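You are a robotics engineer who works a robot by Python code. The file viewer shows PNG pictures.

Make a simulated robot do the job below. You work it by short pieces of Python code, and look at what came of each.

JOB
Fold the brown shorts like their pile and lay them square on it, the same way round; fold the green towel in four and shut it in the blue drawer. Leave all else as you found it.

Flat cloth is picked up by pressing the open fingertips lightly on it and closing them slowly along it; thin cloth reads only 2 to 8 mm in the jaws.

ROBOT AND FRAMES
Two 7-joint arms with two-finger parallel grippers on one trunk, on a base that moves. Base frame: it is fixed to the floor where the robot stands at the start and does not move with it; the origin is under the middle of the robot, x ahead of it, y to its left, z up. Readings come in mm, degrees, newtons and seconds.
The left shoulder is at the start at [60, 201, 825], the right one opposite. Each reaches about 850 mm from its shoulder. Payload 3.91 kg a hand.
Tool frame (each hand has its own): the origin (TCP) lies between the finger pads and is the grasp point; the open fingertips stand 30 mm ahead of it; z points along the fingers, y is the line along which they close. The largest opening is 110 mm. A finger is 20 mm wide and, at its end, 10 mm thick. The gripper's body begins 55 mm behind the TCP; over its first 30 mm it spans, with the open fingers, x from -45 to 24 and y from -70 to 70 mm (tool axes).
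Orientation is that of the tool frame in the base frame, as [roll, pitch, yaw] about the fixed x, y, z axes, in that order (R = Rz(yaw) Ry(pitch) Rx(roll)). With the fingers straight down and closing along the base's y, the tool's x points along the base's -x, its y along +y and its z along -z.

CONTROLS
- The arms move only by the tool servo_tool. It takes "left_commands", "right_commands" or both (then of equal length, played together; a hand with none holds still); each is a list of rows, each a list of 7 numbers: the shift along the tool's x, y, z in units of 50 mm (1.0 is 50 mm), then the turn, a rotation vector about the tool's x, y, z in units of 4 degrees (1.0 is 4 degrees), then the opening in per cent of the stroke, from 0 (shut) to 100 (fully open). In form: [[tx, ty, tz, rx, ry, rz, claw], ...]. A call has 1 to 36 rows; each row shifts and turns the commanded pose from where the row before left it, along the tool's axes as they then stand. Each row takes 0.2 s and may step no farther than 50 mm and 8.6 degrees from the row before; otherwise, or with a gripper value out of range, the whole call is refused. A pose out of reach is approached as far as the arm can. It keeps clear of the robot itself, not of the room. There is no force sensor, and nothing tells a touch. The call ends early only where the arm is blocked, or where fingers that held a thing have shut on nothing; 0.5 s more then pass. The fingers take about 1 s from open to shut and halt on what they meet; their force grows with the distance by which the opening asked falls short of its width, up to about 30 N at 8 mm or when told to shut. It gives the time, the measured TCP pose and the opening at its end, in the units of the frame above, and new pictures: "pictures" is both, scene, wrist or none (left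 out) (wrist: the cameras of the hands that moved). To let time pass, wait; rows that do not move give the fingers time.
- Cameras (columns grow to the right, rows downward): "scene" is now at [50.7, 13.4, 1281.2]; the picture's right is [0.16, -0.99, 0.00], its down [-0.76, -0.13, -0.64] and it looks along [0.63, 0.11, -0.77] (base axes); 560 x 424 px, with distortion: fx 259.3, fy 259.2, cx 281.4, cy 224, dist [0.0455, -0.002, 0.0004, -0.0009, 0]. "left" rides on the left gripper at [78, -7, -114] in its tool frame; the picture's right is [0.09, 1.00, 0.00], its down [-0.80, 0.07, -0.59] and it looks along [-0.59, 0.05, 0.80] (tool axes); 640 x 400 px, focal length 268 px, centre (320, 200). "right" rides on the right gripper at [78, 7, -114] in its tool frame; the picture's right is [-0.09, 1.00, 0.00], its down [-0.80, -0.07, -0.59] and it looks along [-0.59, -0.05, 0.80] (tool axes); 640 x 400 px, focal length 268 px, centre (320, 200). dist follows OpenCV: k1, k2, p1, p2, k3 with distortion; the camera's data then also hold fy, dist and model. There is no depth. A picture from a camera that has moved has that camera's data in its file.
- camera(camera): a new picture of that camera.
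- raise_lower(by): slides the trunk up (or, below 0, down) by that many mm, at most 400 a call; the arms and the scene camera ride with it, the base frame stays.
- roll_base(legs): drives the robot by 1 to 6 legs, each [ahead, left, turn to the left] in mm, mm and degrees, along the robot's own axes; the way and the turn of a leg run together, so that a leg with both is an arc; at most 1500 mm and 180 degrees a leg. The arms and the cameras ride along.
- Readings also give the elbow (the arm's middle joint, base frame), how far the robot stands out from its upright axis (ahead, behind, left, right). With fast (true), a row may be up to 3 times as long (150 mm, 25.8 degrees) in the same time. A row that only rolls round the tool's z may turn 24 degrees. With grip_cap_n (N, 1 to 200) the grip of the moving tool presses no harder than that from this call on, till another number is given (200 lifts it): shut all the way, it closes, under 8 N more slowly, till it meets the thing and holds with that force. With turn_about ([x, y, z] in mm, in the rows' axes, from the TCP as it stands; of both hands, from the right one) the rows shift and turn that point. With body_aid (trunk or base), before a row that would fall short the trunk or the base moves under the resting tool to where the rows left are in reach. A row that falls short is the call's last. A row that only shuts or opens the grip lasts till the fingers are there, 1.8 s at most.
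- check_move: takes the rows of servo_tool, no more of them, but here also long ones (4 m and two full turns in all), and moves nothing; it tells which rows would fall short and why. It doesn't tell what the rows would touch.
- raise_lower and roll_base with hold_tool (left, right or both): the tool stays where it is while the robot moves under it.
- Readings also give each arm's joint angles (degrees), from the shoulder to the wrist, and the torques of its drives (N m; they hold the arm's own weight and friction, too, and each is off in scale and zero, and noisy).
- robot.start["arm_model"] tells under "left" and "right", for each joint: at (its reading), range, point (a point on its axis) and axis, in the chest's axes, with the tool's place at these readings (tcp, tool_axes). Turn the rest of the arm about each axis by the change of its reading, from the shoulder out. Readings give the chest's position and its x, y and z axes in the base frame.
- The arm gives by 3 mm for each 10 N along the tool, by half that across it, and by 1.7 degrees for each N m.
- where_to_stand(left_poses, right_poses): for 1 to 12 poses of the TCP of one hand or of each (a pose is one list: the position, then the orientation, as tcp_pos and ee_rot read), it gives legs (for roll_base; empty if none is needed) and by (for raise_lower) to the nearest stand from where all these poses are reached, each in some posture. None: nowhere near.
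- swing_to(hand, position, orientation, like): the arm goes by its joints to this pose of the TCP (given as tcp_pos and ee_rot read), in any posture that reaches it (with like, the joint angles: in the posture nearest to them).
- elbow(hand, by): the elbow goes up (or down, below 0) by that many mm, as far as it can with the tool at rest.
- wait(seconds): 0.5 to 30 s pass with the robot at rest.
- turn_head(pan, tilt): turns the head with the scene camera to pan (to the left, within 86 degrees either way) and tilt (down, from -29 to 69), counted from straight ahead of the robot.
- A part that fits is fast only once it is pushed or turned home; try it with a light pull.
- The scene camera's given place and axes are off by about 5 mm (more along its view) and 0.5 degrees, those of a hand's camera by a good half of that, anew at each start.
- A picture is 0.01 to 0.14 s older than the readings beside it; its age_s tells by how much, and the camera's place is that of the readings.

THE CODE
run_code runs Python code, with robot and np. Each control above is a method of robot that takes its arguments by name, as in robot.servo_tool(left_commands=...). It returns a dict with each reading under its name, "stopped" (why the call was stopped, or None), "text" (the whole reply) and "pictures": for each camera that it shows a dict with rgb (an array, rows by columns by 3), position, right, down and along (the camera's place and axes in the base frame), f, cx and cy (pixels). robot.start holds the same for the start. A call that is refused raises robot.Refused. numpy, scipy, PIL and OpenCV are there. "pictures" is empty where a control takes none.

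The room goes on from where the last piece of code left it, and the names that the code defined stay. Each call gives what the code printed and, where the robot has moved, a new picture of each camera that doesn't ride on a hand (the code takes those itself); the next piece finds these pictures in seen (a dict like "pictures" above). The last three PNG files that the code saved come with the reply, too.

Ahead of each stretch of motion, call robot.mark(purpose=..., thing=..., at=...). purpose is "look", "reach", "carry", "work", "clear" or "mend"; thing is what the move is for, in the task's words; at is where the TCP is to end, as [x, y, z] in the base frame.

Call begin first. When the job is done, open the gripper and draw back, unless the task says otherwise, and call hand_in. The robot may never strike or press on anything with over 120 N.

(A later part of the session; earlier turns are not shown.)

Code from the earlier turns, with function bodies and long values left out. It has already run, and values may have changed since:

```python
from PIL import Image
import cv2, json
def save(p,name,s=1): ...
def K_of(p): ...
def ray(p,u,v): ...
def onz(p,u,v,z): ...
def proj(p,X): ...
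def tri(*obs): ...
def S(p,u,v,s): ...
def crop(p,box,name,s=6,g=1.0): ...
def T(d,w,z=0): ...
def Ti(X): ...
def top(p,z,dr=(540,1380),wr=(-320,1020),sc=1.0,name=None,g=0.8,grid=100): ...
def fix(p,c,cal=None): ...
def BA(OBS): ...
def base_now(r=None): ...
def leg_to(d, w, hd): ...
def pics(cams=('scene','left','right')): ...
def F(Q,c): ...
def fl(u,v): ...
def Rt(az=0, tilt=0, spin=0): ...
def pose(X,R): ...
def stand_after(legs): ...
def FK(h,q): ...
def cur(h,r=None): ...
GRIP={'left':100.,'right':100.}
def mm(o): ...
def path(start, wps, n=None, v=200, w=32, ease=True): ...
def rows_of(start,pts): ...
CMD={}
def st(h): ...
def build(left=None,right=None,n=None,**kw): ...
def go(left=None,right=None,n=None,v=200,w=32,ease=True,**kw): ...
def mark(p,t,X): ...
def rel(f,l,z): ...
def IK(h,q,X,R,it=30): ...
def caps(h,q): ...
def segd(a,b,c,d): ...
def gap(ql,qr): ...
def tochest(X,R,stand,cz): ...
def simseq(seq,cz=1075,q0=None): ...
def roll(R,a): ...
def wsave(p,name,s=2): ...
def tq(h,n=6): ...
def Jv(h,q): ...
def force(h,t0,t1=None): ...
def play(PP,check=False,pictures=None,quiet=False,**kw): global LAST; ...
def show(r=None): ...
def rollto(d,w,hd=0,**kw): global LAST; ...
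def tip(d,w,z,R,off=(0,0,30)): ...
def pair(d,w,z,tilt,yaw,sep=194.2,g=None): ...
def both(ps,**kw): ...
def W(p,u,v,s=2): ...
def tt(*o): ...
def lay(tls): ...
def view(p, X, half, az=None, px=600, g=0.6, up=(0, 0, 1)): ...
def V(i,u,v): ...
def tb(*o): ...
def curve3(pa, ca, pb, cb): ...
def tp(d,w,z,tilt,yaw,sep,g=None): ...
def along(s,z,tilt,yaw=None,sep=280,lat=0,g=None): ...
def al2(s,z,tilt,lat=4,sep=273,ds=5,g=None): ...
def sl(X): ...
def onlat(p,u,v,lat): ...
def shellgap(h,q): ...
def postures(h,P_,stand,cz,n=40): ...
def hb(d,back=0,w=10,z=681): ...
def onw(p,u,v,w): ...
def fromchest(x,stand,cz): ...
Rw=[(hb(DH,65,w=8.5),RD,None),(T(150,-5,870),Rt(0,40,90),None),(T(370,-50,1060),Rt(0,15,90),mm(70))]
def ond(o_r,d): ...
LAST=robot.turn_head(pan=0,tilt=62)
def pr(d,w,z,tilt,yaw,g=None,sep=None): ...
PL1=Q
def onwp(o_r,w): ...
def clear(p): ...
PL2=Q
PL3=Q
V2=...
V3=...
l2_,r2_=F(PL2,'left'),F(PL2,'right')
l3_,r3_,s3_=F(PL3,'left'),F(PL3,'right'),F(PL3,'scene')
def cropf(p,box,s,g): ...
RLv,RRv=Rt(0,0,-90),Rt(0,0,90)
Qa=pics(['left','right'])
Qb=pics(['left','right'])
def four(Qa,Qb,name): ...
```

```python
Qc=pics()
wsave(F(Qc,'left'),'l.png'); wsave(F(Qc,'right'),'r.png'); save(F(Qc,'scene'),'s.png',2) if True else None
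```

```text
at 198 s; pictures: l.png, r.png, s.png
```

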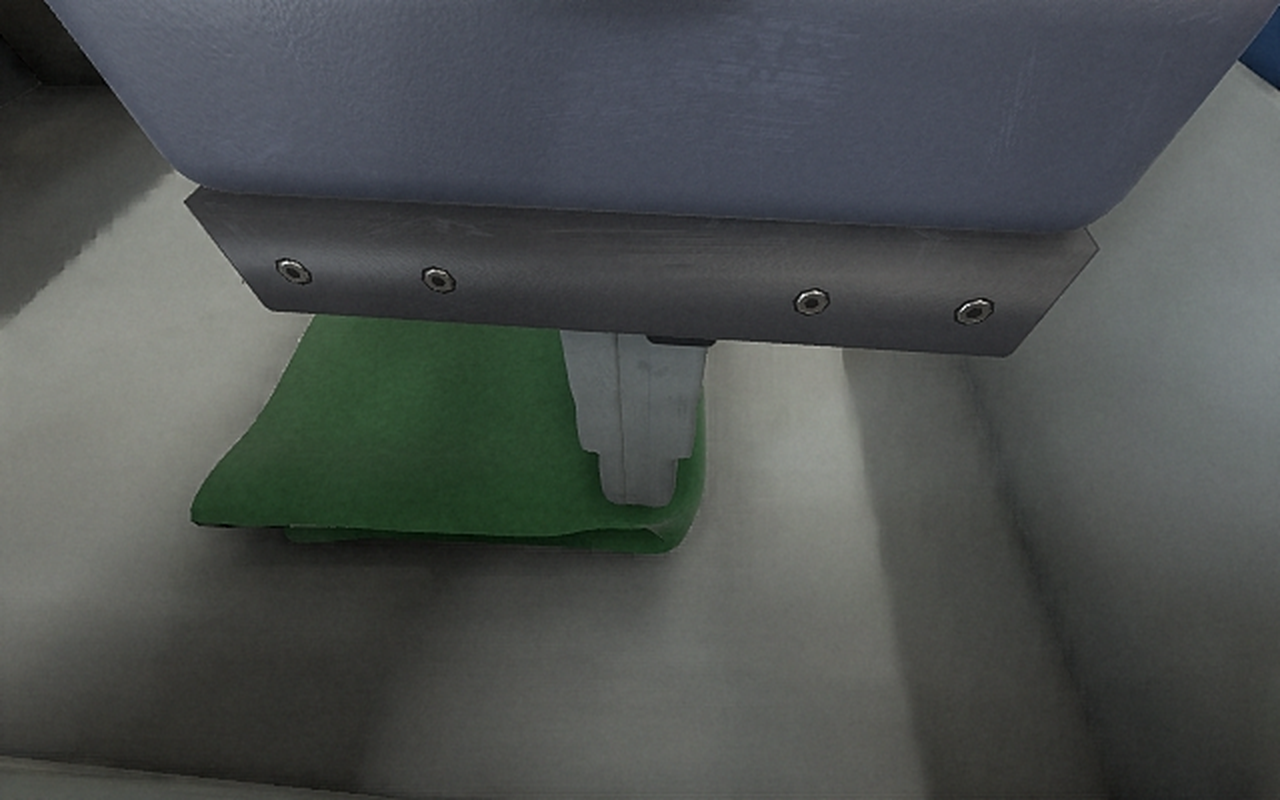

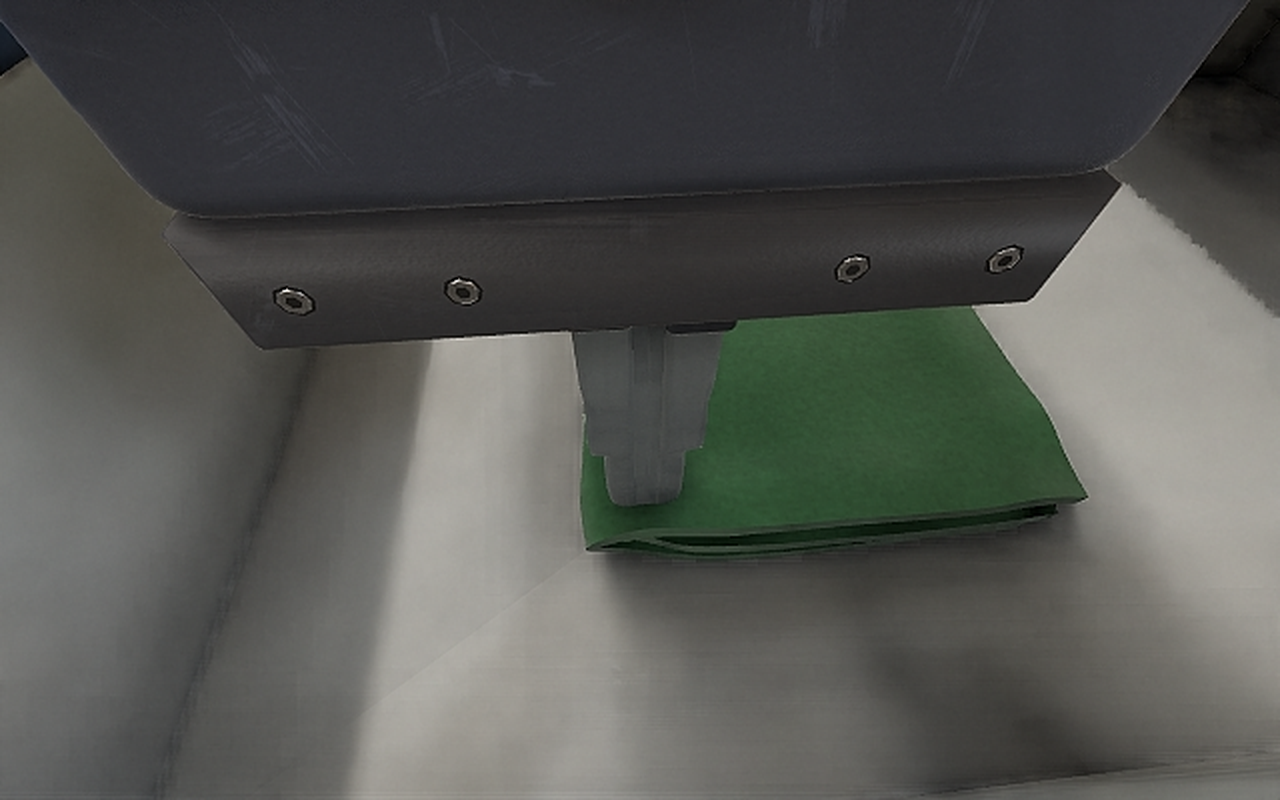

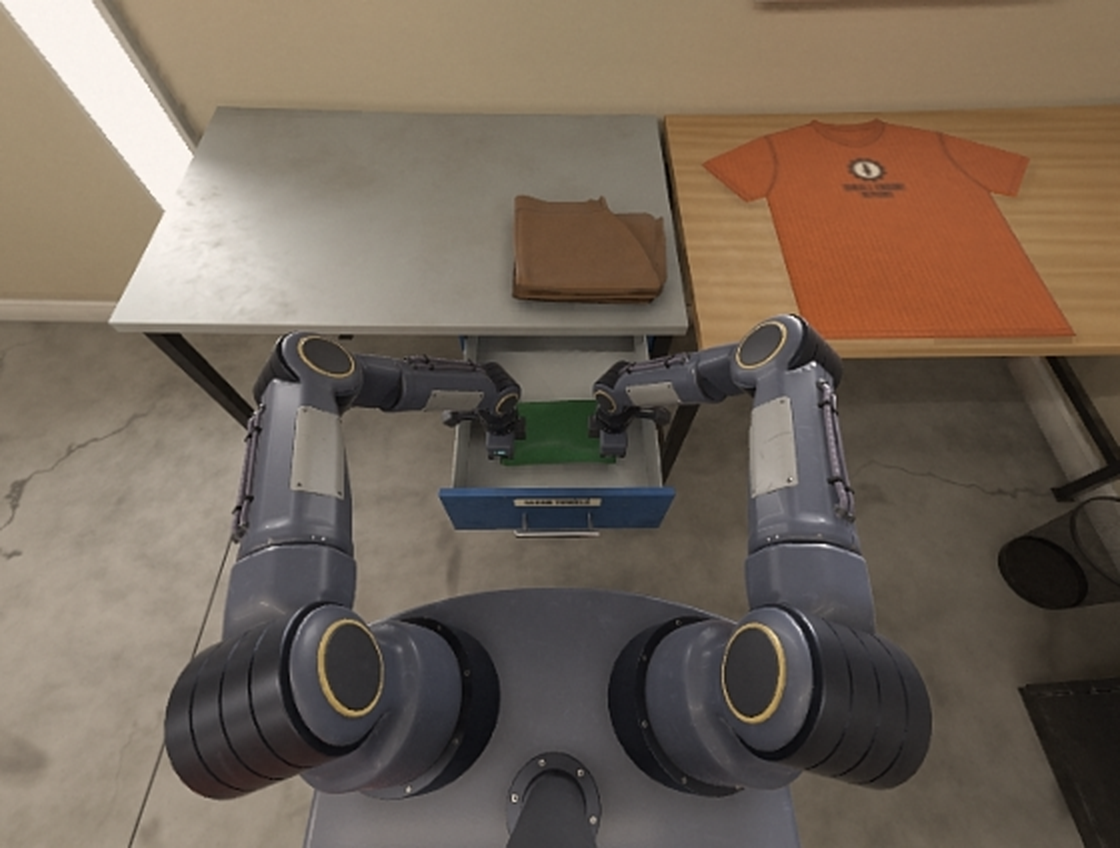

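```python
pl=F(Qc,'left');pr_=F(Qc,'right')
for nm,p,pts in (('L',pl,[('upper end',195,520,(630,634,638)),('lower end',286,536,(622,624,626,628)),('fold',700,490,(628,632)),('fold bottom',670,550,(622,624))]),('R',pr_,[('upper end',1087,497,(632,636,640)),('lower end',1057,513,(622,626,630)),('fold',586,548,(626,630))])):
    for n,u,v,zs in pts:
        print(nm,n,[np.round(Ti(onz(*W(p,u,v),z))).tolist() for z in zs])
def zoom(p,box,name,s=4,g=0.6):
    im=Image.fromarray((255*(p['rgb'][::-1,::-1]/255.)**g).astype(np.uint8)).crop([b//2 for b in box]); im=im.resize((im.width*s,im.height*s),Image.LANCZOS); return im
ims=[zoom(F(Q,'left'),(160,420,760,600),'') for Q in (Qa,Qb,Qc)]
o=Image.new('RGB',(ims[0].width,ims[0].height*3))
for i,m in enumerate(ims): o.paste(m,(0,i*m.height))
o.save('z.png')
ims=[zoom(F(Q,'right'),(540,420,1140,600),'') for Q in (Qa,Qb,Qc)]
o=Image.new('RGB',(ims[0].width,ims[0].height*3))
for i,m in enumerate(ims): o.paste(m,(0,i*m.height))
o.save('z2.png')
show()
```

```text
L upper end [[481.0, 135.0, 630.0], [477.0, 137.0, 634.0], [473.0, 138.0, 638.0]]
L lower end [[457.0, 135.0, 622.0], [455.0, 136.0, 624.0], [454.0, 136.0, 626.0], [453.0, 137.0, 628.0]]
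L fold [[330.0, 111.0, 628.0], [330.0, 113.0, 632.0]]
L fold bottom [[338.0, 129.0, 622.0], [338.0, 129.0, 624.0]]
R upper end [[485.0, -107.0, 632.0], [481.0, -109.0, 636.0], [477.0, -111.0, 640.0]]
R lower end [[482.0, -108.0, 622.0], [478.0, -109.0, 626.0], [475.0, -111.0, 630.0]]
R fold [[333.0, -108.0, 626.0], [334.0, -110.0, 630.0]]
t 198.2 stopped None base [-181.0, 9.3, 0.2] chest z 1141.1
  left [347.6 112.2 667.9] [180.0, 0.2, 100.4] w 0.0 q [15.9, 94.1, 27.4, 65.7, -79.8, 46.8, -38.4] elb [ 202.  292. 1087.]
  right [351.3 -93.8 669.1] [180.0, 0.0, -79.5] w 0.0 q [11.1, 91.5, 18.2, 65.4, -68.4, 41.1, -41.8] elb [ 212. -247. 1111.]
at 198 s; pictures: z.png, z2.png
```

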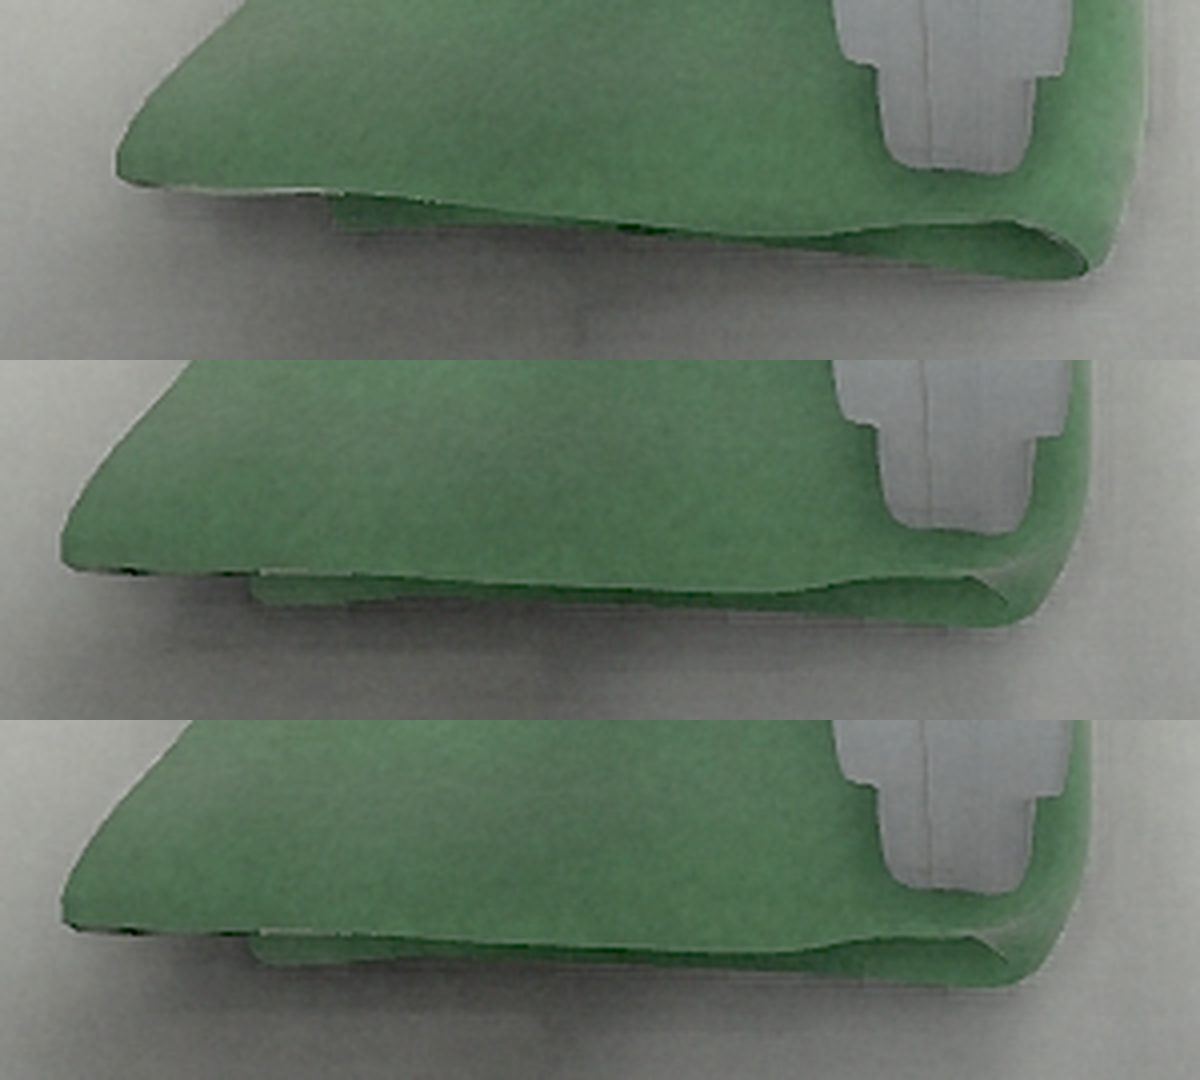

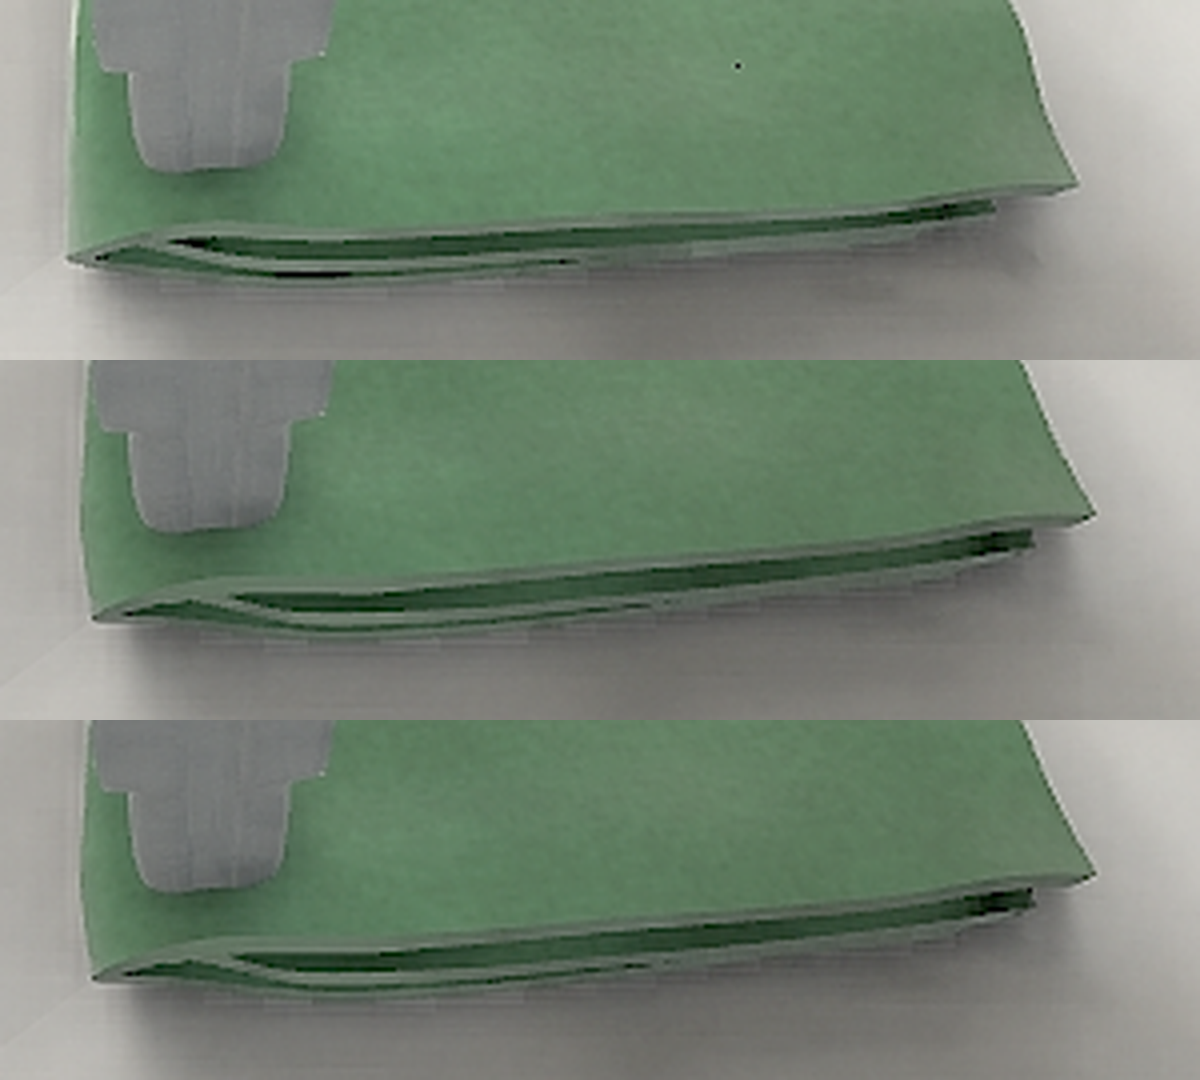

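```python
st=(-181,9.3,0.2)
def pz(d,tilt,w=-25,z=718):
    R=Rt(0,tilt,90); return (tip(d,w,z,R),R)
Lup=(T(345,112,760),RLv); Lup2=(T(330,150,850),RLv); Lrest=(T(280,260,880),Rt(0,10,-80))
seq=[('up',st,Lup,(T(348,-94,760),RRv)),
     ('up2',st,Lup2,(T(320,-85,835),Rt(0,5,90))),
     ('over',st,Lrest,pz(190,22,-45,800)),
     ('front',st,None,pz(180,28,-25,720)),
     ('mid',st,None,pz(360,38)),
     ('end',st,None,pz(544,46)),
     ('back',st,None,(T(330,-200,860),Rt(0,25,85)))]
q=None
for s in seq:
    q=simseq([s],cz=1141,q0=q); print('   shell',[round(shellgap(h,q[h])) for h in q])
```

```text
up gap 96 err [0, 0] [ 15.  82.  31.  77. -76.  52. -36.] [ 10.  79.  21.  76. -66.  46. -40.] elb [381. 301.  15.] [ 385. -277.   42.]
   shell [109, 114]
up2 gap 100 err [0, 0] [ 20.  68.  35.  89. -72.  57. -38.] [  6.  66.  21.  93. -69.  42. -28.] elb [352. 345.  85.] [ 364. -281.  120.]
   shell [120, 122]
over gap 139 err [0, 0] [ 35.  50.  33. 110. -82.  41. -25.] [  -9.   67.   14.  126. -128.   47.   50.] elb [270. 416. 153.] [ 367. -202.  139.]
   shell [123, 52]
front gap 221 err [0, 0] [ 35.  50.  33. 110. -82.  41. -25.] [  -8.   87.   11.  119. -143.   61.   63.] elb [270. 416. 153.] [ 392. -161.   34.]
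   shell [123, 12]
mid gap 188 err [0, 0] [ 35.  50.  33. 110. -82.  41. -25.] [  -6.   85.    7.   94. -143.   45.   50.] elb [270. 416. 153.] [ 393. -176.   41.]
   shell [123, 115]
end gap 190 err [0, 0] [ 35.  50.  33. 110. -82.  41. -25.] [  -8.   96.   -0.   52. -125.   24.   28.] elb [270. 416. 153.] [ 391. -146.  -18.]
   shell [123, 100]
back gap 223 err [0, 0] [ 35.  50.  33. 110. -82.  41. -25.] [   1.   52.   -7.  109. -127.   14.   32.] elb [270. 416. 153.] [ 325. -277.  194.]
   shell [123, 122]
at 198 s; pictures: none, as the robot has not moved
```

```python
for tl,w in ((20,-25),(22,-25),(20,-90),(22,-90)):
    seq=[('up',st,Lup,(T(348,-94,760),RRv)),
     ('up2',st,Lup2,(T(320,-85,835),Rt(0,5,90))),
     ('over',st,Lrest,pz(190,tl-4,w-10,800)),
     ('front',st,None,pz(180,tl,w,720)),
     ('mid',st,None,pz(360,34,w)),
     ('end',st,None,pz(544,46,w))]
    q=None;print(tl,w)
    import io,contextlib
    for s in seq:
        with contextlib.redirect_stdout(io.StringIO()): q=simseq([s],cz=1141,q0=q)
        print('  ',s[0],round(shellgap('right',q['right'])),np.round(q['right']))
# drawer front from the scene picture
ps=F(Qc,'scene')
for u,v in ((440,489),(675,488)): print(np.round(Ti(onz(*S(ps,u,v,2),770))))
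for u,v in ((440,495),(675,494)): print(np.round(Ti(onz(*S(ps,u,v,2),770))))
for u,v in ((515,535),(598,535)): print(np.round(Ti(onz(*S(ps,u,v,2),682))))
```

```text
20 -25
   up 114 [ 10.  79.  21.  76. -66.  46. -40.]
   up2 122 [  6.  66.  21.  93. -69.  42. -28.]
   over 69 [ -11.   65.   13.  122. -115.   39.   40.]
   front 40 [  -8.   83.   11.  117. -134.   49.   55.]
   mid 117 [  -7.   84.    6.   92. -136.   40.   45.]
   end 99 [  -7.   96.    0.   52. -125.   24.   28.]
22 -25
   up 114 [ 10.  79.  21.  76. -66.  46. -40.]
   up2 122 [  6.  66.  21.  93. -69.  42. -28.]
   over 66 [ -11.   66.   13.  123. -119.   41.   44.]
   front 33 [  -8.   84.   11.  117. -137.   52.   57.]
   mid 117 [  -7.   84.    6.   92. -136.   40.   45.]
   end 99 [  -8.   96.    0.   52. -125.   24.   28.]
20 -90
   up 114 [ 10.  79.  21.  76. -66.  46. -40.]
   up2 122 [  6.  66.  21.  93. -69.  42. -28.]
   over 74 [   1.   61.   12.  128. -125.   39.   38.]
   front 45 [   6.   79.   11.  122. -144.   51.   50.]
   mid 115 [   5.   80.    9.   97. -146.   41.   42.]
   end 102 [   2.   92.    5.   58. -139.   24.   31.]
22 -90
   up 114 [ 10.  79.  21.  76. -66.  46. -40.]
   up2 122 [  6.  66.  21.  93. -69.  42. -28.]
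   over 72 [   2.   62.   12.  129. -129.   41.   42.]
   front 37 [   6.   80.   11.  123. -147.   54.   52.]
   mid 115 [   5.   80.    9.   97. -146.   40.   43.]
   end 102 [   2.   92.    4.   58. -139.   24.   32.]
[213. 206. 770.]
[ 216. -194.  770.]
[202. 205. 770.]
[ 205. -193.  770.]
[161.  83. 682.]
[161. -67. 682.]
at 198 s; pictures: none, as the robot has not moved
```

```python
R2=(T(325,-85,835),Rt(0,4,90),0)
mark('clear','green towel',R2[0])
go(left=[(T(347.5,112,720),RLv,0),(T(342,125,800),RLv,40),(T(320,190,860),Rt(0,4,-88),80)],
   right=[(T(351,-94,720),RRv,0),(T(344,-92,790),RRv,0),R2],v=200)
Qd=pics()
wsave(F(Qd,'left'),'l.png'); wsave(F(Qd,'right'),'r.png'); save(F(Qd,'scene'),'s.png',2)
```

```text
Traceback (most recent call last):
  File "code87", line 3, in <module>
    go(left=[(T(347.5,112,720),RLv,0),(T(342,125,800),RLv,40),(T(320,190,860),Rt(0,4,-88),80)],
    ~~^^^^^^^^^^^^^^^^^^^^^^^^^^^^^^^^^^^^^^^^^^^^^^^^^^^^^^^^^^^^^^^^^^^^^^^^^^^^^^^^^^^^^^^^^
  File "code12", line 57, in go
    return play(build(left,right,n=n,v=v,w=w,ease=ease),**kw)
                ~~~~~^^^^^^^^^^^^^^^^^^^^^^^^^^^^^^^^^^
  File "code12", line 36, in build
    if n is None: n=max(len(path(st(h),W[h],**kw)) for h in W)
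                    ~~~^^^^^^^^^^^^^^^^^^^^^^^^^^^^^^^^^^^^^^^
  File "code12", line 36, in <genexpr>
    if n is None: n=max(len(path(st(h),W[h],**kw)) for h in W)
                                 ~~^^^
TypeError: 'tuple' object is not callable
at 198 s; pictures: none, as the robot has not moved
```

```python
STAND=(-181,9.3,0.2)
def st(h):
    X,R=CMD[h] if h in CMD else cur(h)
    return (X,R,GRIP[h])
print({h:(np.round(Ti(st(h)[0]),1),st(h)[2]) for h in ('left','right')})
mark('clear','green towel',R2[0])
go(left=[(T(347.5,112,720),RLv,0),(T(342,125,800),RLv,40),(T(320,190,860),Rt(0,4,-88),80)],
   right=[(T(351,-94,720),RRv,0),(T(344,-92,790),RRv,0),R2],v=200)
Qd=pics()
wsave(F(Qd,'left'),'l.png'); wsave(F(Qd,'right'),'r.png'); save(F(Qd,'scene'),'s.png',2)
```

```text
{'left': (array([347., 112., 668.]), np.float64(0.0)), 'right': (array([351., -94., 669.]), np.float64(0.0))}
left err [ 0.4  0.3 -0.2] 0.2
right err [ 0.1 -0.   0.3] 0.1
t 200.4 stopped None base [-181.0, 9.3, 0.2] chest z 1140.6
  left [320.4 190.3 859.8] [176.0, 0.3, 102.3] w 88.1 q [24.7, 61.0, 34.2, 96.9, -75.2, 50.7, -34.2] elb [ 146.  386. 1253.]
  right [325.1 -85.  835.3] [-175.9, 0.0, -79.6] w 0.0 q [6.9, 65.6, 21.5, 92.1, -68.0, 43.3, -29.5] elb [ 186. -273. 1260.]
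at 200 s; pictures: scene, l.png, r.png, s.png
```

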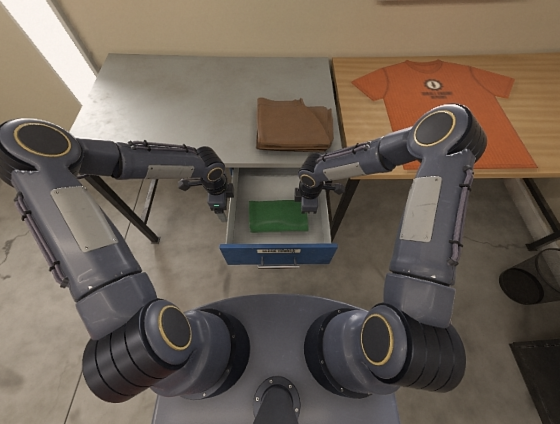

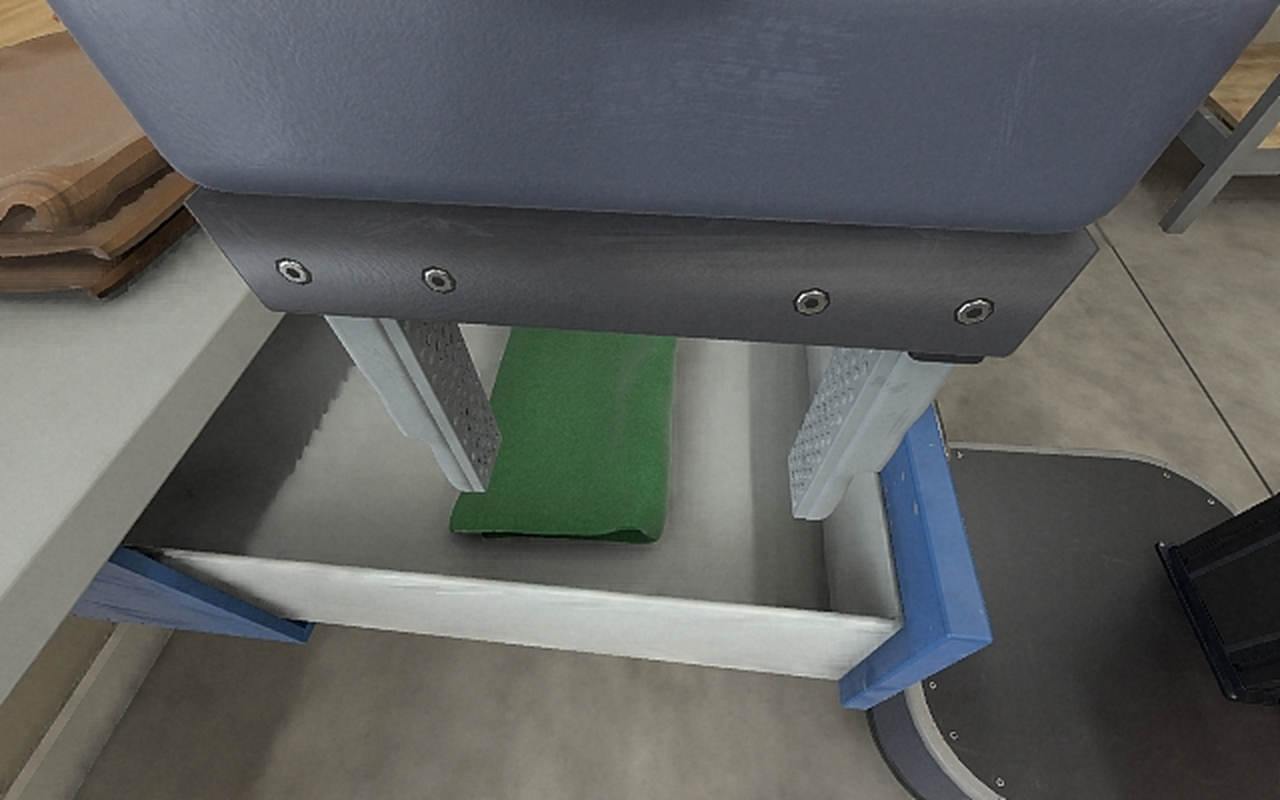

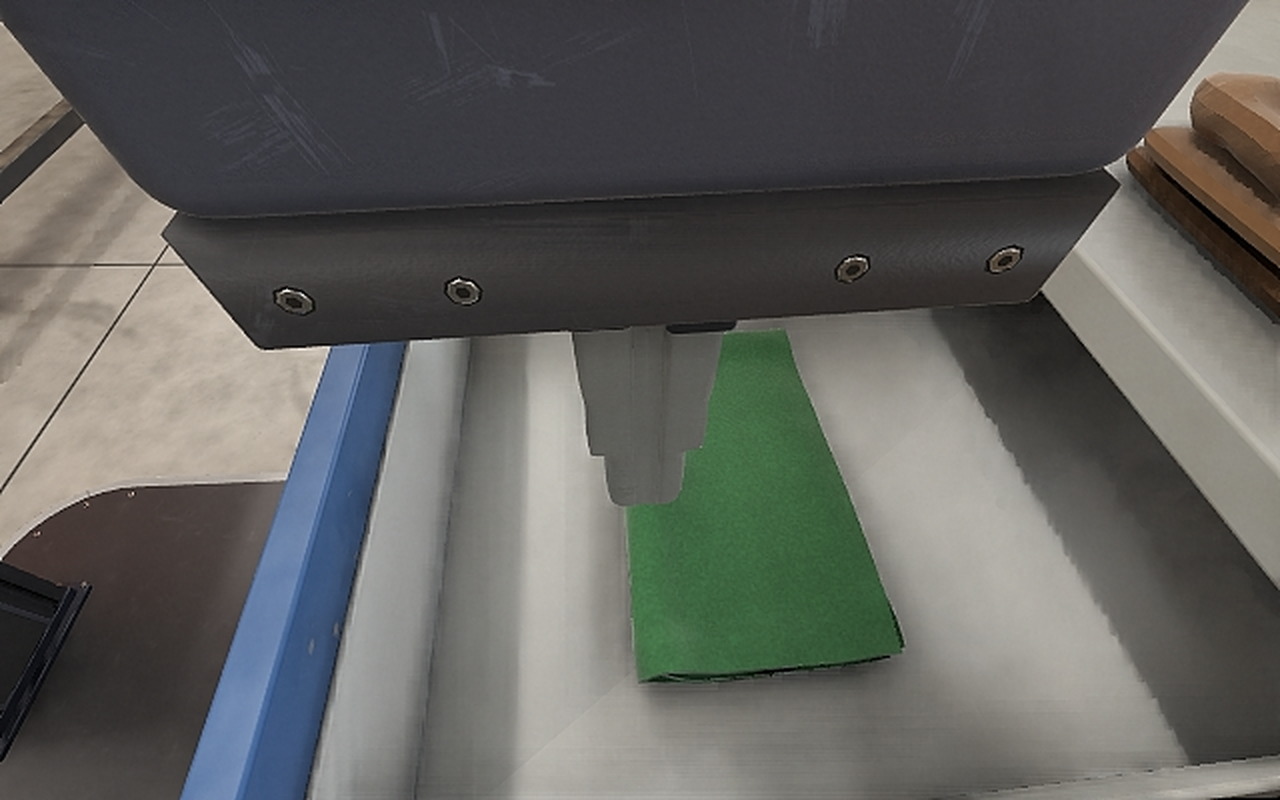

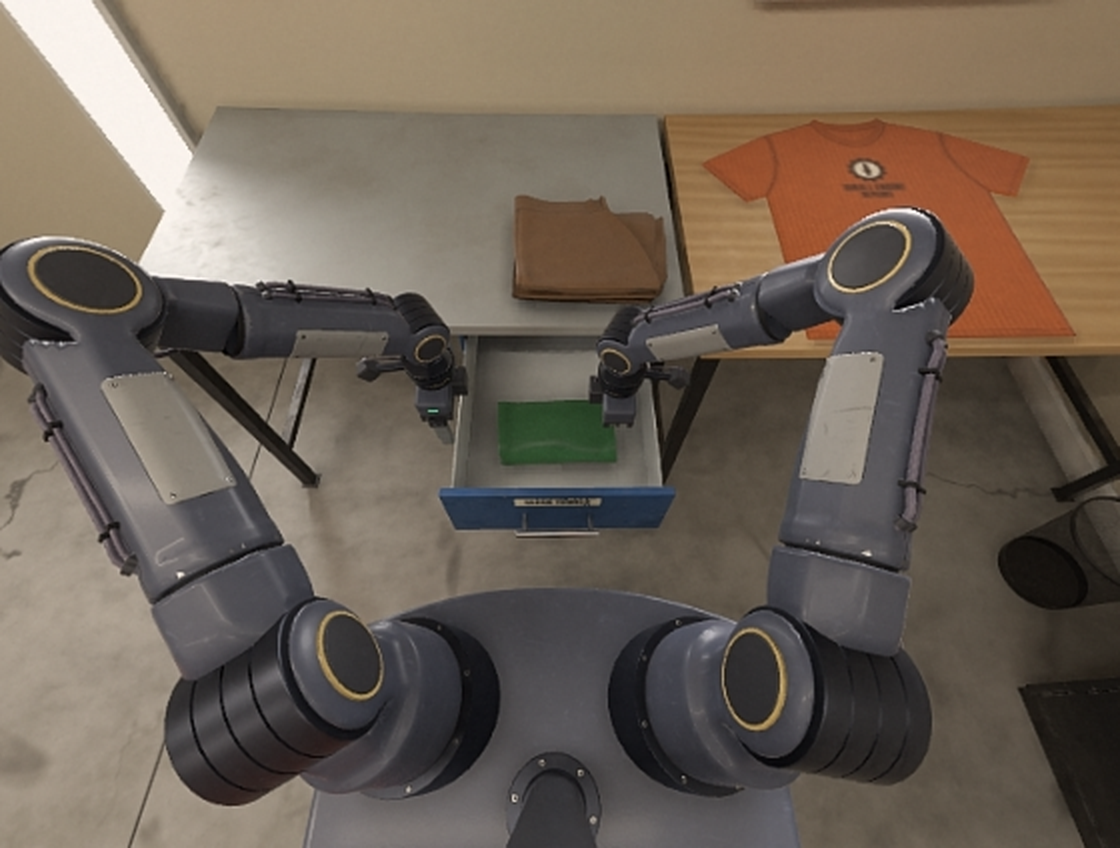

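```python
pl=F(Qd,'left');prr=F(Qd,'right')
print('R outer',[np.round(Ti(onz(*W(prr,u,v),770)),1).tolist() for u,v in ((330,349),(182,798))])
print('R inner',[np.round(Ti(onz(*W(prr,u,v),770)),1).tolist() for u,v in ((366,346),(248,798))])
print('L',[np.round(Ti(onz(*W(pl,u,v),770)),1).tolist() for u,v in ((990,638),(945,636),(934,405))])
def onw(o,r,w):
    a=Ti(o);b=Ti(o+r)-a; return a+b*(w-a[1])/b[1]
print('L carcass',[np.round(onw(*W(pl,u,v),w),1).tolist() for w in (200,208) for u,v in ((305,641),(312,624),(120,548))])
print('L front bottom',[np.round(onw(*W(pl,u,v),207),1).tolist() for u,v in ((842,707),(866,710),(990,638),(945,636))])
Rw=[pz(250,12,-60,815)+(0,),pz(182,18,-35,795)+(0,),pz(178,20,-25,745)+(0,),pz(186,20,-25,720)+(0,)]
go(right=Rw,check=True,v=200)
q=None
for nm,p in zip('abcd',Rw):
    q=simseq([(nm,STAND,None,p[:2])],cz=1141,q0=q);print(round(shellgap('right',q['right'])))
for nm,p in (('mid',pz(360,34)),('end',pz(544,46))):
    q=simseq([(nm,STAND,None,p[:2])],cz=1141,q0=q);print(round(shellgap('right',q['right'])))
```

```text
R outer [[206.7, 0.9, 770.0], [208.2, -150.0, 770.0]]
R inner [[220.8, 2.2, 770.0], [224.1, -151.3, 770.0]]
L [[205.2, 209.8, 770.0], [219.7, 210.8, 770.0], [204.3, 111.4, 770.0]]
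Traceback (most recent call last):
  File "code90", line 7, in <module>
    print('L carcass',[np.round(onw(*W(pl,u,v),w),1).tolist() for w in (200,208) for u,v in ((305,641),(312,624),(120,548))])
                                ~~~^^^^^^^^^^^^^^
TypeError: onw() takes 3 positional arguments but 4 were given
at 200 s; pictures: none, as the robot has not moved
```

```python
def onw2(p,u,v,w):
    a=Ti(onz(*W(p,u,v),700));b=Ti(onz(*W(p,u,v),600))-a; return a+b*(w-a[1])/b[1]
print('L carcass',[np.round(onw2(pl,u,v,w),1).tolist() for w in (200,210) for u,v in ((305,641),(312,624),(120,548))])
print('L front bottom',[np.round(onw2(pl,u,v,210),1).tolist() for u,v in ((842,707),(866,710),(990,638),(945,636))])
Rw=[pz(250,12,-60,815)+(0,),pz(182,18,-35,795)+(0,),pz(178,20,-25,745)+(0,),pz(186,20,-25,720)+(0,)]
go(right=Rw,check=True,v=200)
q=None
for nm,p in zip('abcd',Rw):
    q=simseq([(nm,STAND,None,p[:2])],cz=1141,q0=q);print(round(shellgap('right',q['right'])))
for nm,p in (('mid',pz(360,34)),('end',pz(544,46))):
    q=simseq([(nm,STAND,None,p[:2])],cz=1141,q0=q);print(round(shellgap('right',q['right'])))
```

```text
L carcass [[621.7, 200.0, 521.7], [570.1, 200.0, 595.7], [595.6, 200.0, 729.1], [574.6, 210.0, 588.4], [530.7, 210.0, 651.4], [552.4, 210.0, 765.0]]
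L front bottom [[215.5, 210.0, 599.2], [201.9, 210.0, 599.4], [205.5, 210.0, 770.6], [218.6, 210.0, 767.2]]
every row is in reach
a gap 157 err [0, 0] [ 25.  61.  34.  97. -75.  51. -34.] [ -5.  60.  12. 112. -92.  32.   8.] elb [327. 373. 112.] [ 351. -235.  167.]
122
b gap 159 err [0, 0] [ 25.  61.  34.  97. -75.  51. -34.] [  -9.   68.   15.  124. -121.   44.   45.] elb [327. 373. 112.] [ 367. -198.  138.]
58
c gap 159 err [0, 0] [ 25.  61.  34.  97. -75.  51. -34.] [  -8.   79.   13.  120. -131.   50.   53.] elb [327. 373. 112.] [ 386. -180.   80.]
39
d gap 162 err [0, 0] [ 25.  61.  34.  97. -75.  51. -34.] [  -7.   82.   12.  116. -133.   49.   53.] elb [327. 373. 112.] [ 391. -178.   57.]
46
mid gap 124 err [0, 0] [ 25.  61.  34.  97. -75.  51. -34.] [  -6.   84.    8.   92. -136.   40.   44.] elb [327. 373. 112.] [ 393. -182.   47.]
117
end gap 116 err [0, 0] [ 25.  61.  34.  97. -75.  51. -34.] [  -7.   96.    2.   52. -125.   25.   27.] elb [327. 373. 112.] [ 392. -153.  -21.]
99
at 200 s; pictures: scene
```

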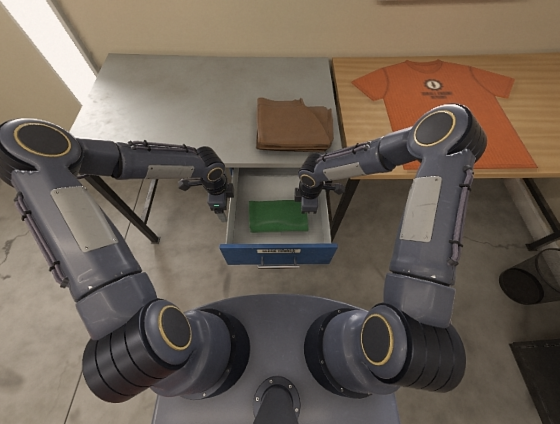

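```python
mark('reach','blue drawer',Rw[-1][0])
go(right=Rw,v=200)
t0=np.array(LAST['right_joint torques'])
if not LAST['stopped'] and np.linalg.norm(cur('right')[0]-Rw[-1][0])<4:
    ds=[192,202,218,240,266,294,322,350,378,406,433,458,480,498,512,523,531,537,541]
    P={'right':[pz(d,float(np.interp(d,[186,202,520,541],[20,20.5,46,46])),-25,float(np.interp(d,[186,541],[720,716])))+(0,) for d in ds]}
    play(P,check=True)
    mark('work','blue drawer',P['right'][-1][0])
    play(P)
    Qe=pics()
    wsave(F(Qe,'left'),'l.png'); wsave(F(Qe,'right'),'r.png'); save(F(Qe,'scene'),'s.png',2)
    print(LAST['right_joint torques'])
```

```text
right err [0.6 1.2 0. ] 0.5
t 202.5 stopped None base [-181.0, 9.3, 0.2] chest z 1141.0
  left [320.2 190.5 859.8] [176.0, 0.2, 102.3] w 88.1 q [24.7, 61.1, 34.1, 96.9, -75.2, 50.7, -34.2] elb [ 147.  385. 1253.]
  right [176.4 -23.8 748.2] [-160.3, -0.3, -80.0] w 0.0 q [-7.2, 82.3, 12.2, 116.3, -133.1, 49.3, 52.9] elb [ 213. -166. 1198.]
every row is in reach
right err [1.  0.8 0.2] 0.2
t 206.5 stopped None base [-180.9, 9.3, 0.2] chest z 1138.4
  left [320.5 190.5 859.8] [176.0, 0.2, 102.3] w 88.1 q [24.7, 60.7, 34.4, 97.1, -74.9, 50.9, -34.3] elb [ 146.  385. 1252.]
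  right [520.5 -24.2 737. ] [-133.9, 0.2, -79.8] w 0.0 q [-6.3, 95.0, 2.7, 54.5, -128.8, 26.1, 29.6] elb [ 215. -145. 1123.]
[-6.78, -21.01, 1.2, -3.7, -0.29, 0.43, -0.07]
at 207 s; pictures: scene, l.png, r.png, s.png
```

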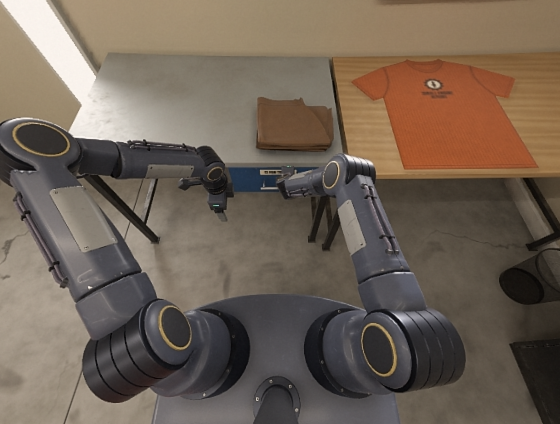

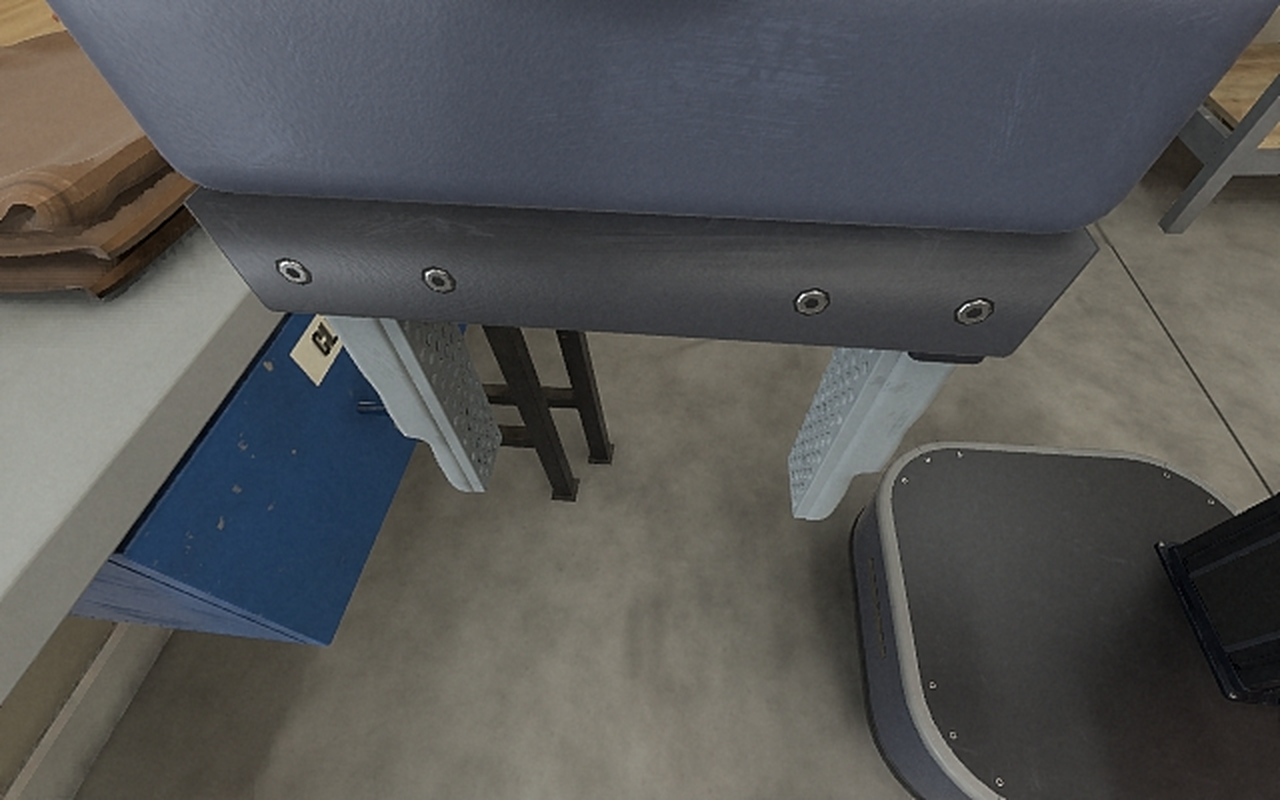

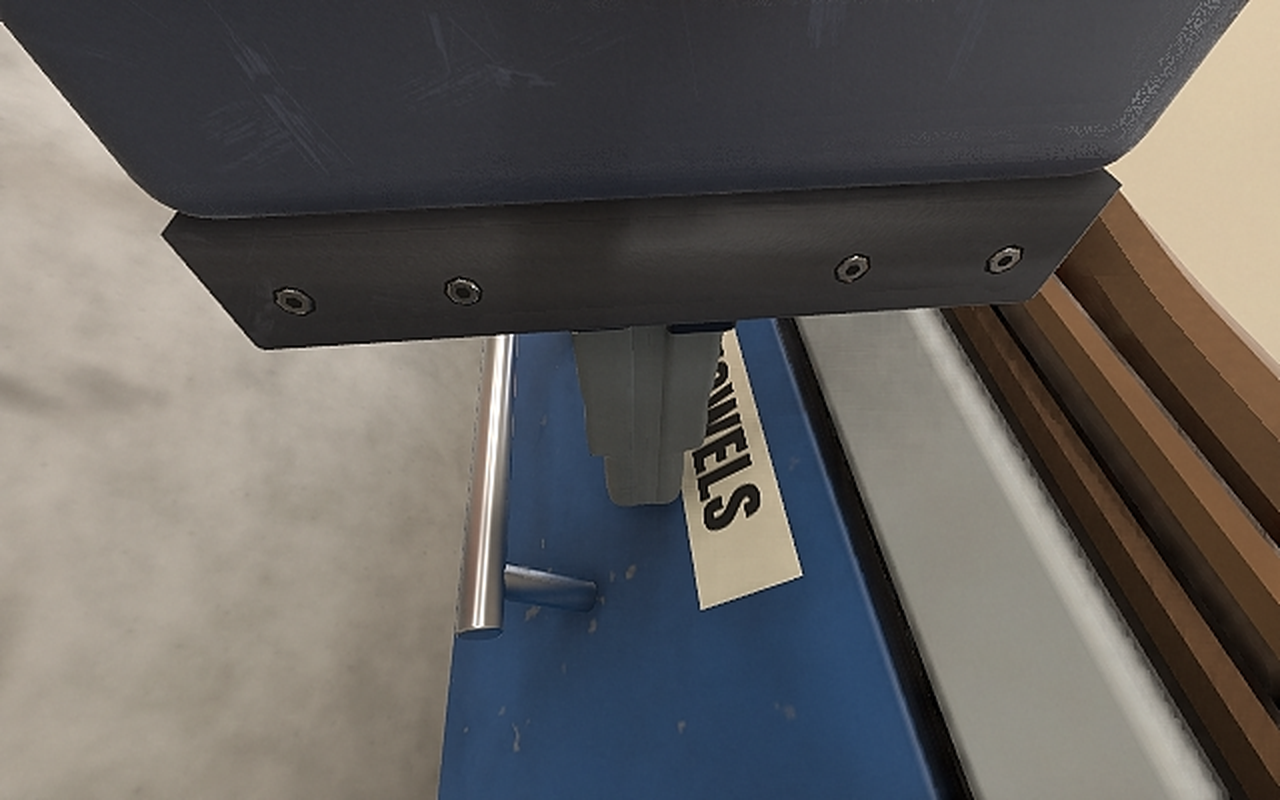

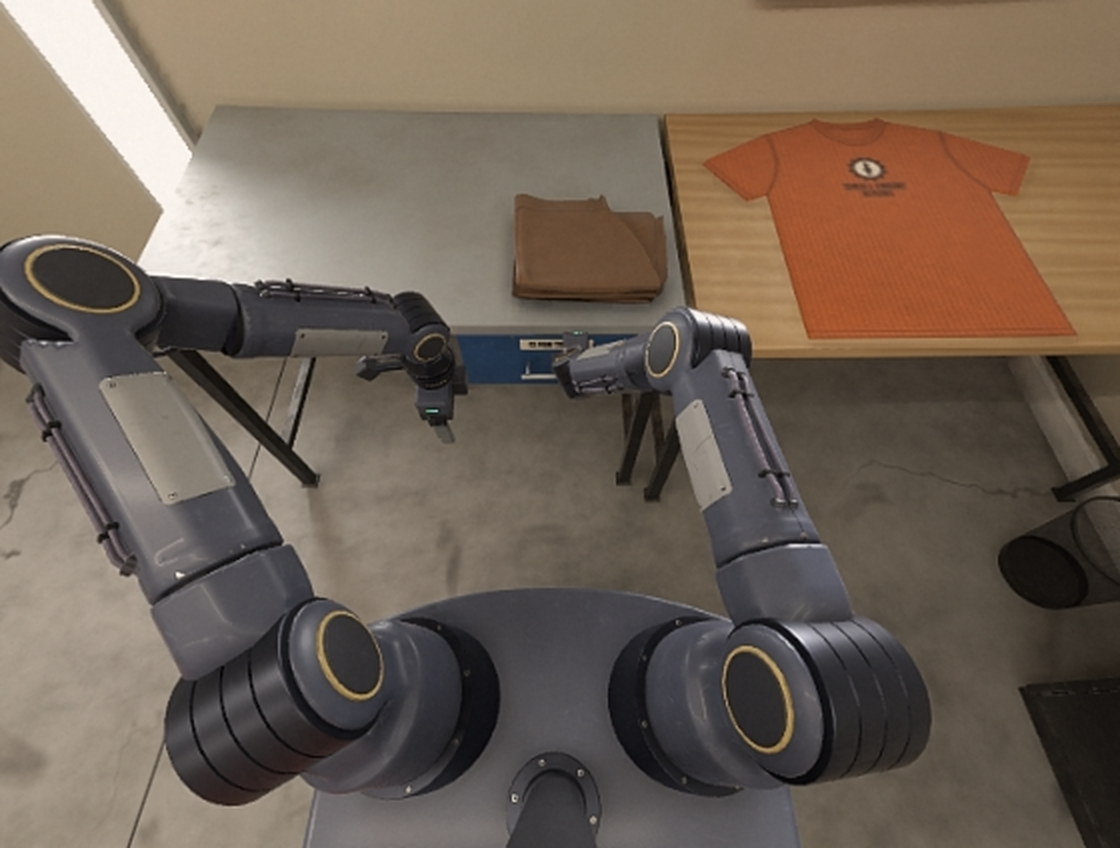

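```python
pl=F(Qe,'left');prr=F(Qe,'right')
print('L bottom corner',np.round(onw2(pl,330,644,210),1),np.round(Ti(onz(*W(pl,330,644),599.3)),1),' top corner',np.round(onw2(pl,121,553,210),1),np.round(Ti(onz(*W(pl,121,553),770)),1))
print('bar end',[np.round(Ti(onz(*W(prr,480,630),z)),1).tolist() for z in (681,682,683)], 'bar', np.round(Ti(onz(*W(prr,498,340),682)),1))
print('post foot',np.round(Ti(onz(*W(prr,592,597),682)),1))
print('top edge',[np.round(Ti(onz(*W(prr,u,v),770)),1).tolist() for u,v in ((778,320),(932,795))])
a=zoom(pl,(60,500,380,680),'',s=7,g=0.5);a.save('z.png')
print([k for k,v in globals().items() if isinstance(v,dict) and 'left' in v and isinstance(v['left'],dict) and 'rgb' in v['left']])
```

```text
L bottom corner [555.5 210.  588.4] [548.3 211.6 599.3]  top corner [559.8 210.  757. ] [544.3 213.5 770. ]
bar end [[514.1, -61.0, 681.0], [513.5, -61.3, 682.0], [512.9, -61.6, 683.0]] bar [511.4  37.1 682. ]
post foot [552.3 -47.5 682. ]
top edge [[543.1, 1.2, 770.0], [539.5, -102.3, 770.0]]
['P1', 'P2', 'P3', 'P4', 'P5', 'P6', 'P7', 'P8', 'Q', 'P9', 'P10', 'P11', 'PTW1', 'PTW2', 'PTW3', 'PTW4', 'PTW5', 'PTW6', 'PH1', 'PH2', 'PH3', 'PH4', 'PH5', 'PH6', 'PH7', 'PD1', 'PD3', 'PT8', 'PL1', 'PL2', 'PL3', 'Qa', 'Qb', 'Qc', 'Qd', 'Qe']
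at 207 s; pictures: z.png
```

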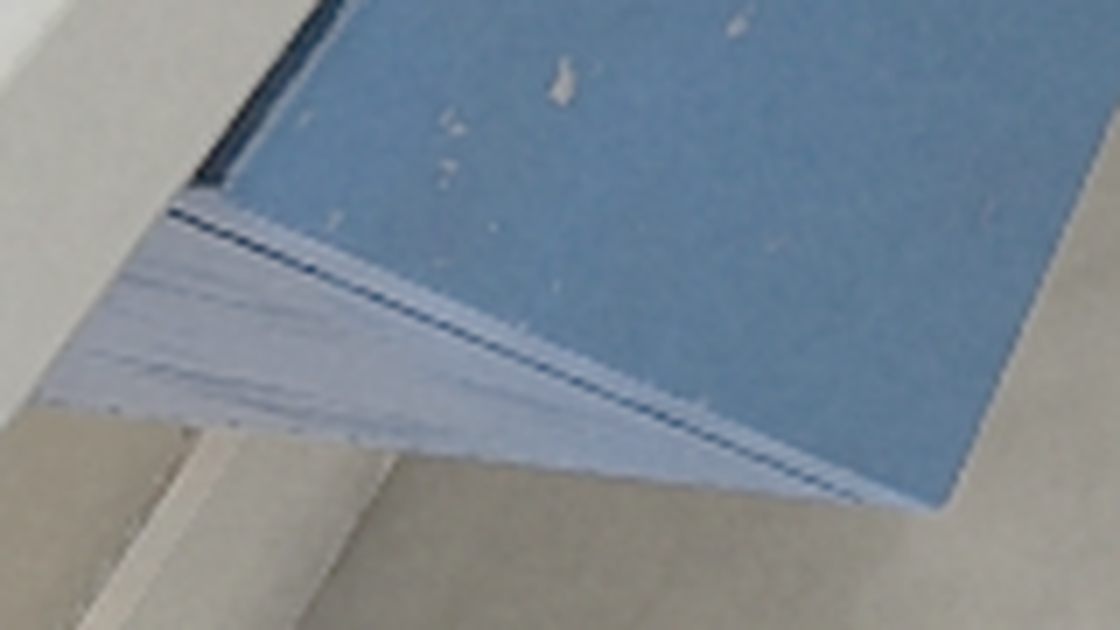

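```python
t1=np.array(LAST['right_joint torques'])
P={'right':[pz(d,46,-25,716)+(0,) for d in (544,547)]}
mark('work','blue drawer',P['right'][-1][0])
play(P)
print('force',Ti(force('right',t1)))
Qf=pics()
pl2=F(Qf,'left');pr2=F(Qf,'right')
a=zoom(pl,(60,500,380,680),'',s=6,g=0.5);b=zoom(pl2,(60,500,380,680),'',s=6,g=0.5)
o=Image.new('RGB',(a.width,a.height*2));o.paste(a,(0,0));o.paste(b,(0,a.height));o.save('z.png')
wsave(pr2,'r.png')
def sh(A,B,box):
    g=lambda p:cv2.cvtColor(np.ascontiguousarray(p['rgb'][::-1,::-1]),cv2.COLOR_RGB2GRAY).astype(np.float32)[box[1]//2:box[3]//2,box[0]//2:box[2]//2]
    M=np.eye(2,3,dtype=np.float32);cv2.findTransformECC(g(A),g(B),M,cv2.MOTION_TRANSLATION);return np.round(M[:,2],2)
print('label shift',sh(pl,pl2,(286,345,330,392)),'corner',sh(pl,pl2,(300,600,370,660)),'table',sh(pl,pl2,(40,240,160,320)))
```

```text
right err [-1.9  0.6  0.1] 0.2
t 207.2 stopped None base [-181.1, 9.3, 0.2] chest z 1138.4
  left [319.9 190.4 860.1] [176.0, 0.2, 102.3] w 88.1 q [24.7, 60.7, 34.3, 97.0, -74.9, 50.9, -34.3] elb [ 146.  385. 1252.]
  right [523.5 -24.4 736.9] [-134.1, 0.1, -79.8] w 0.0 q [-6.4, 95.5, 2.3, 53.2, -126.9, 25.3, 27.9] elb [ 215. -144. 1121.]
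force [-6.37718338 -0.97546507  1.6       ]
label shift [-0.23  0.13] corner [-0.1 -0.1] table [-0.23  0.25]
at 207 s; pictures: scene, z.png, r.png
```

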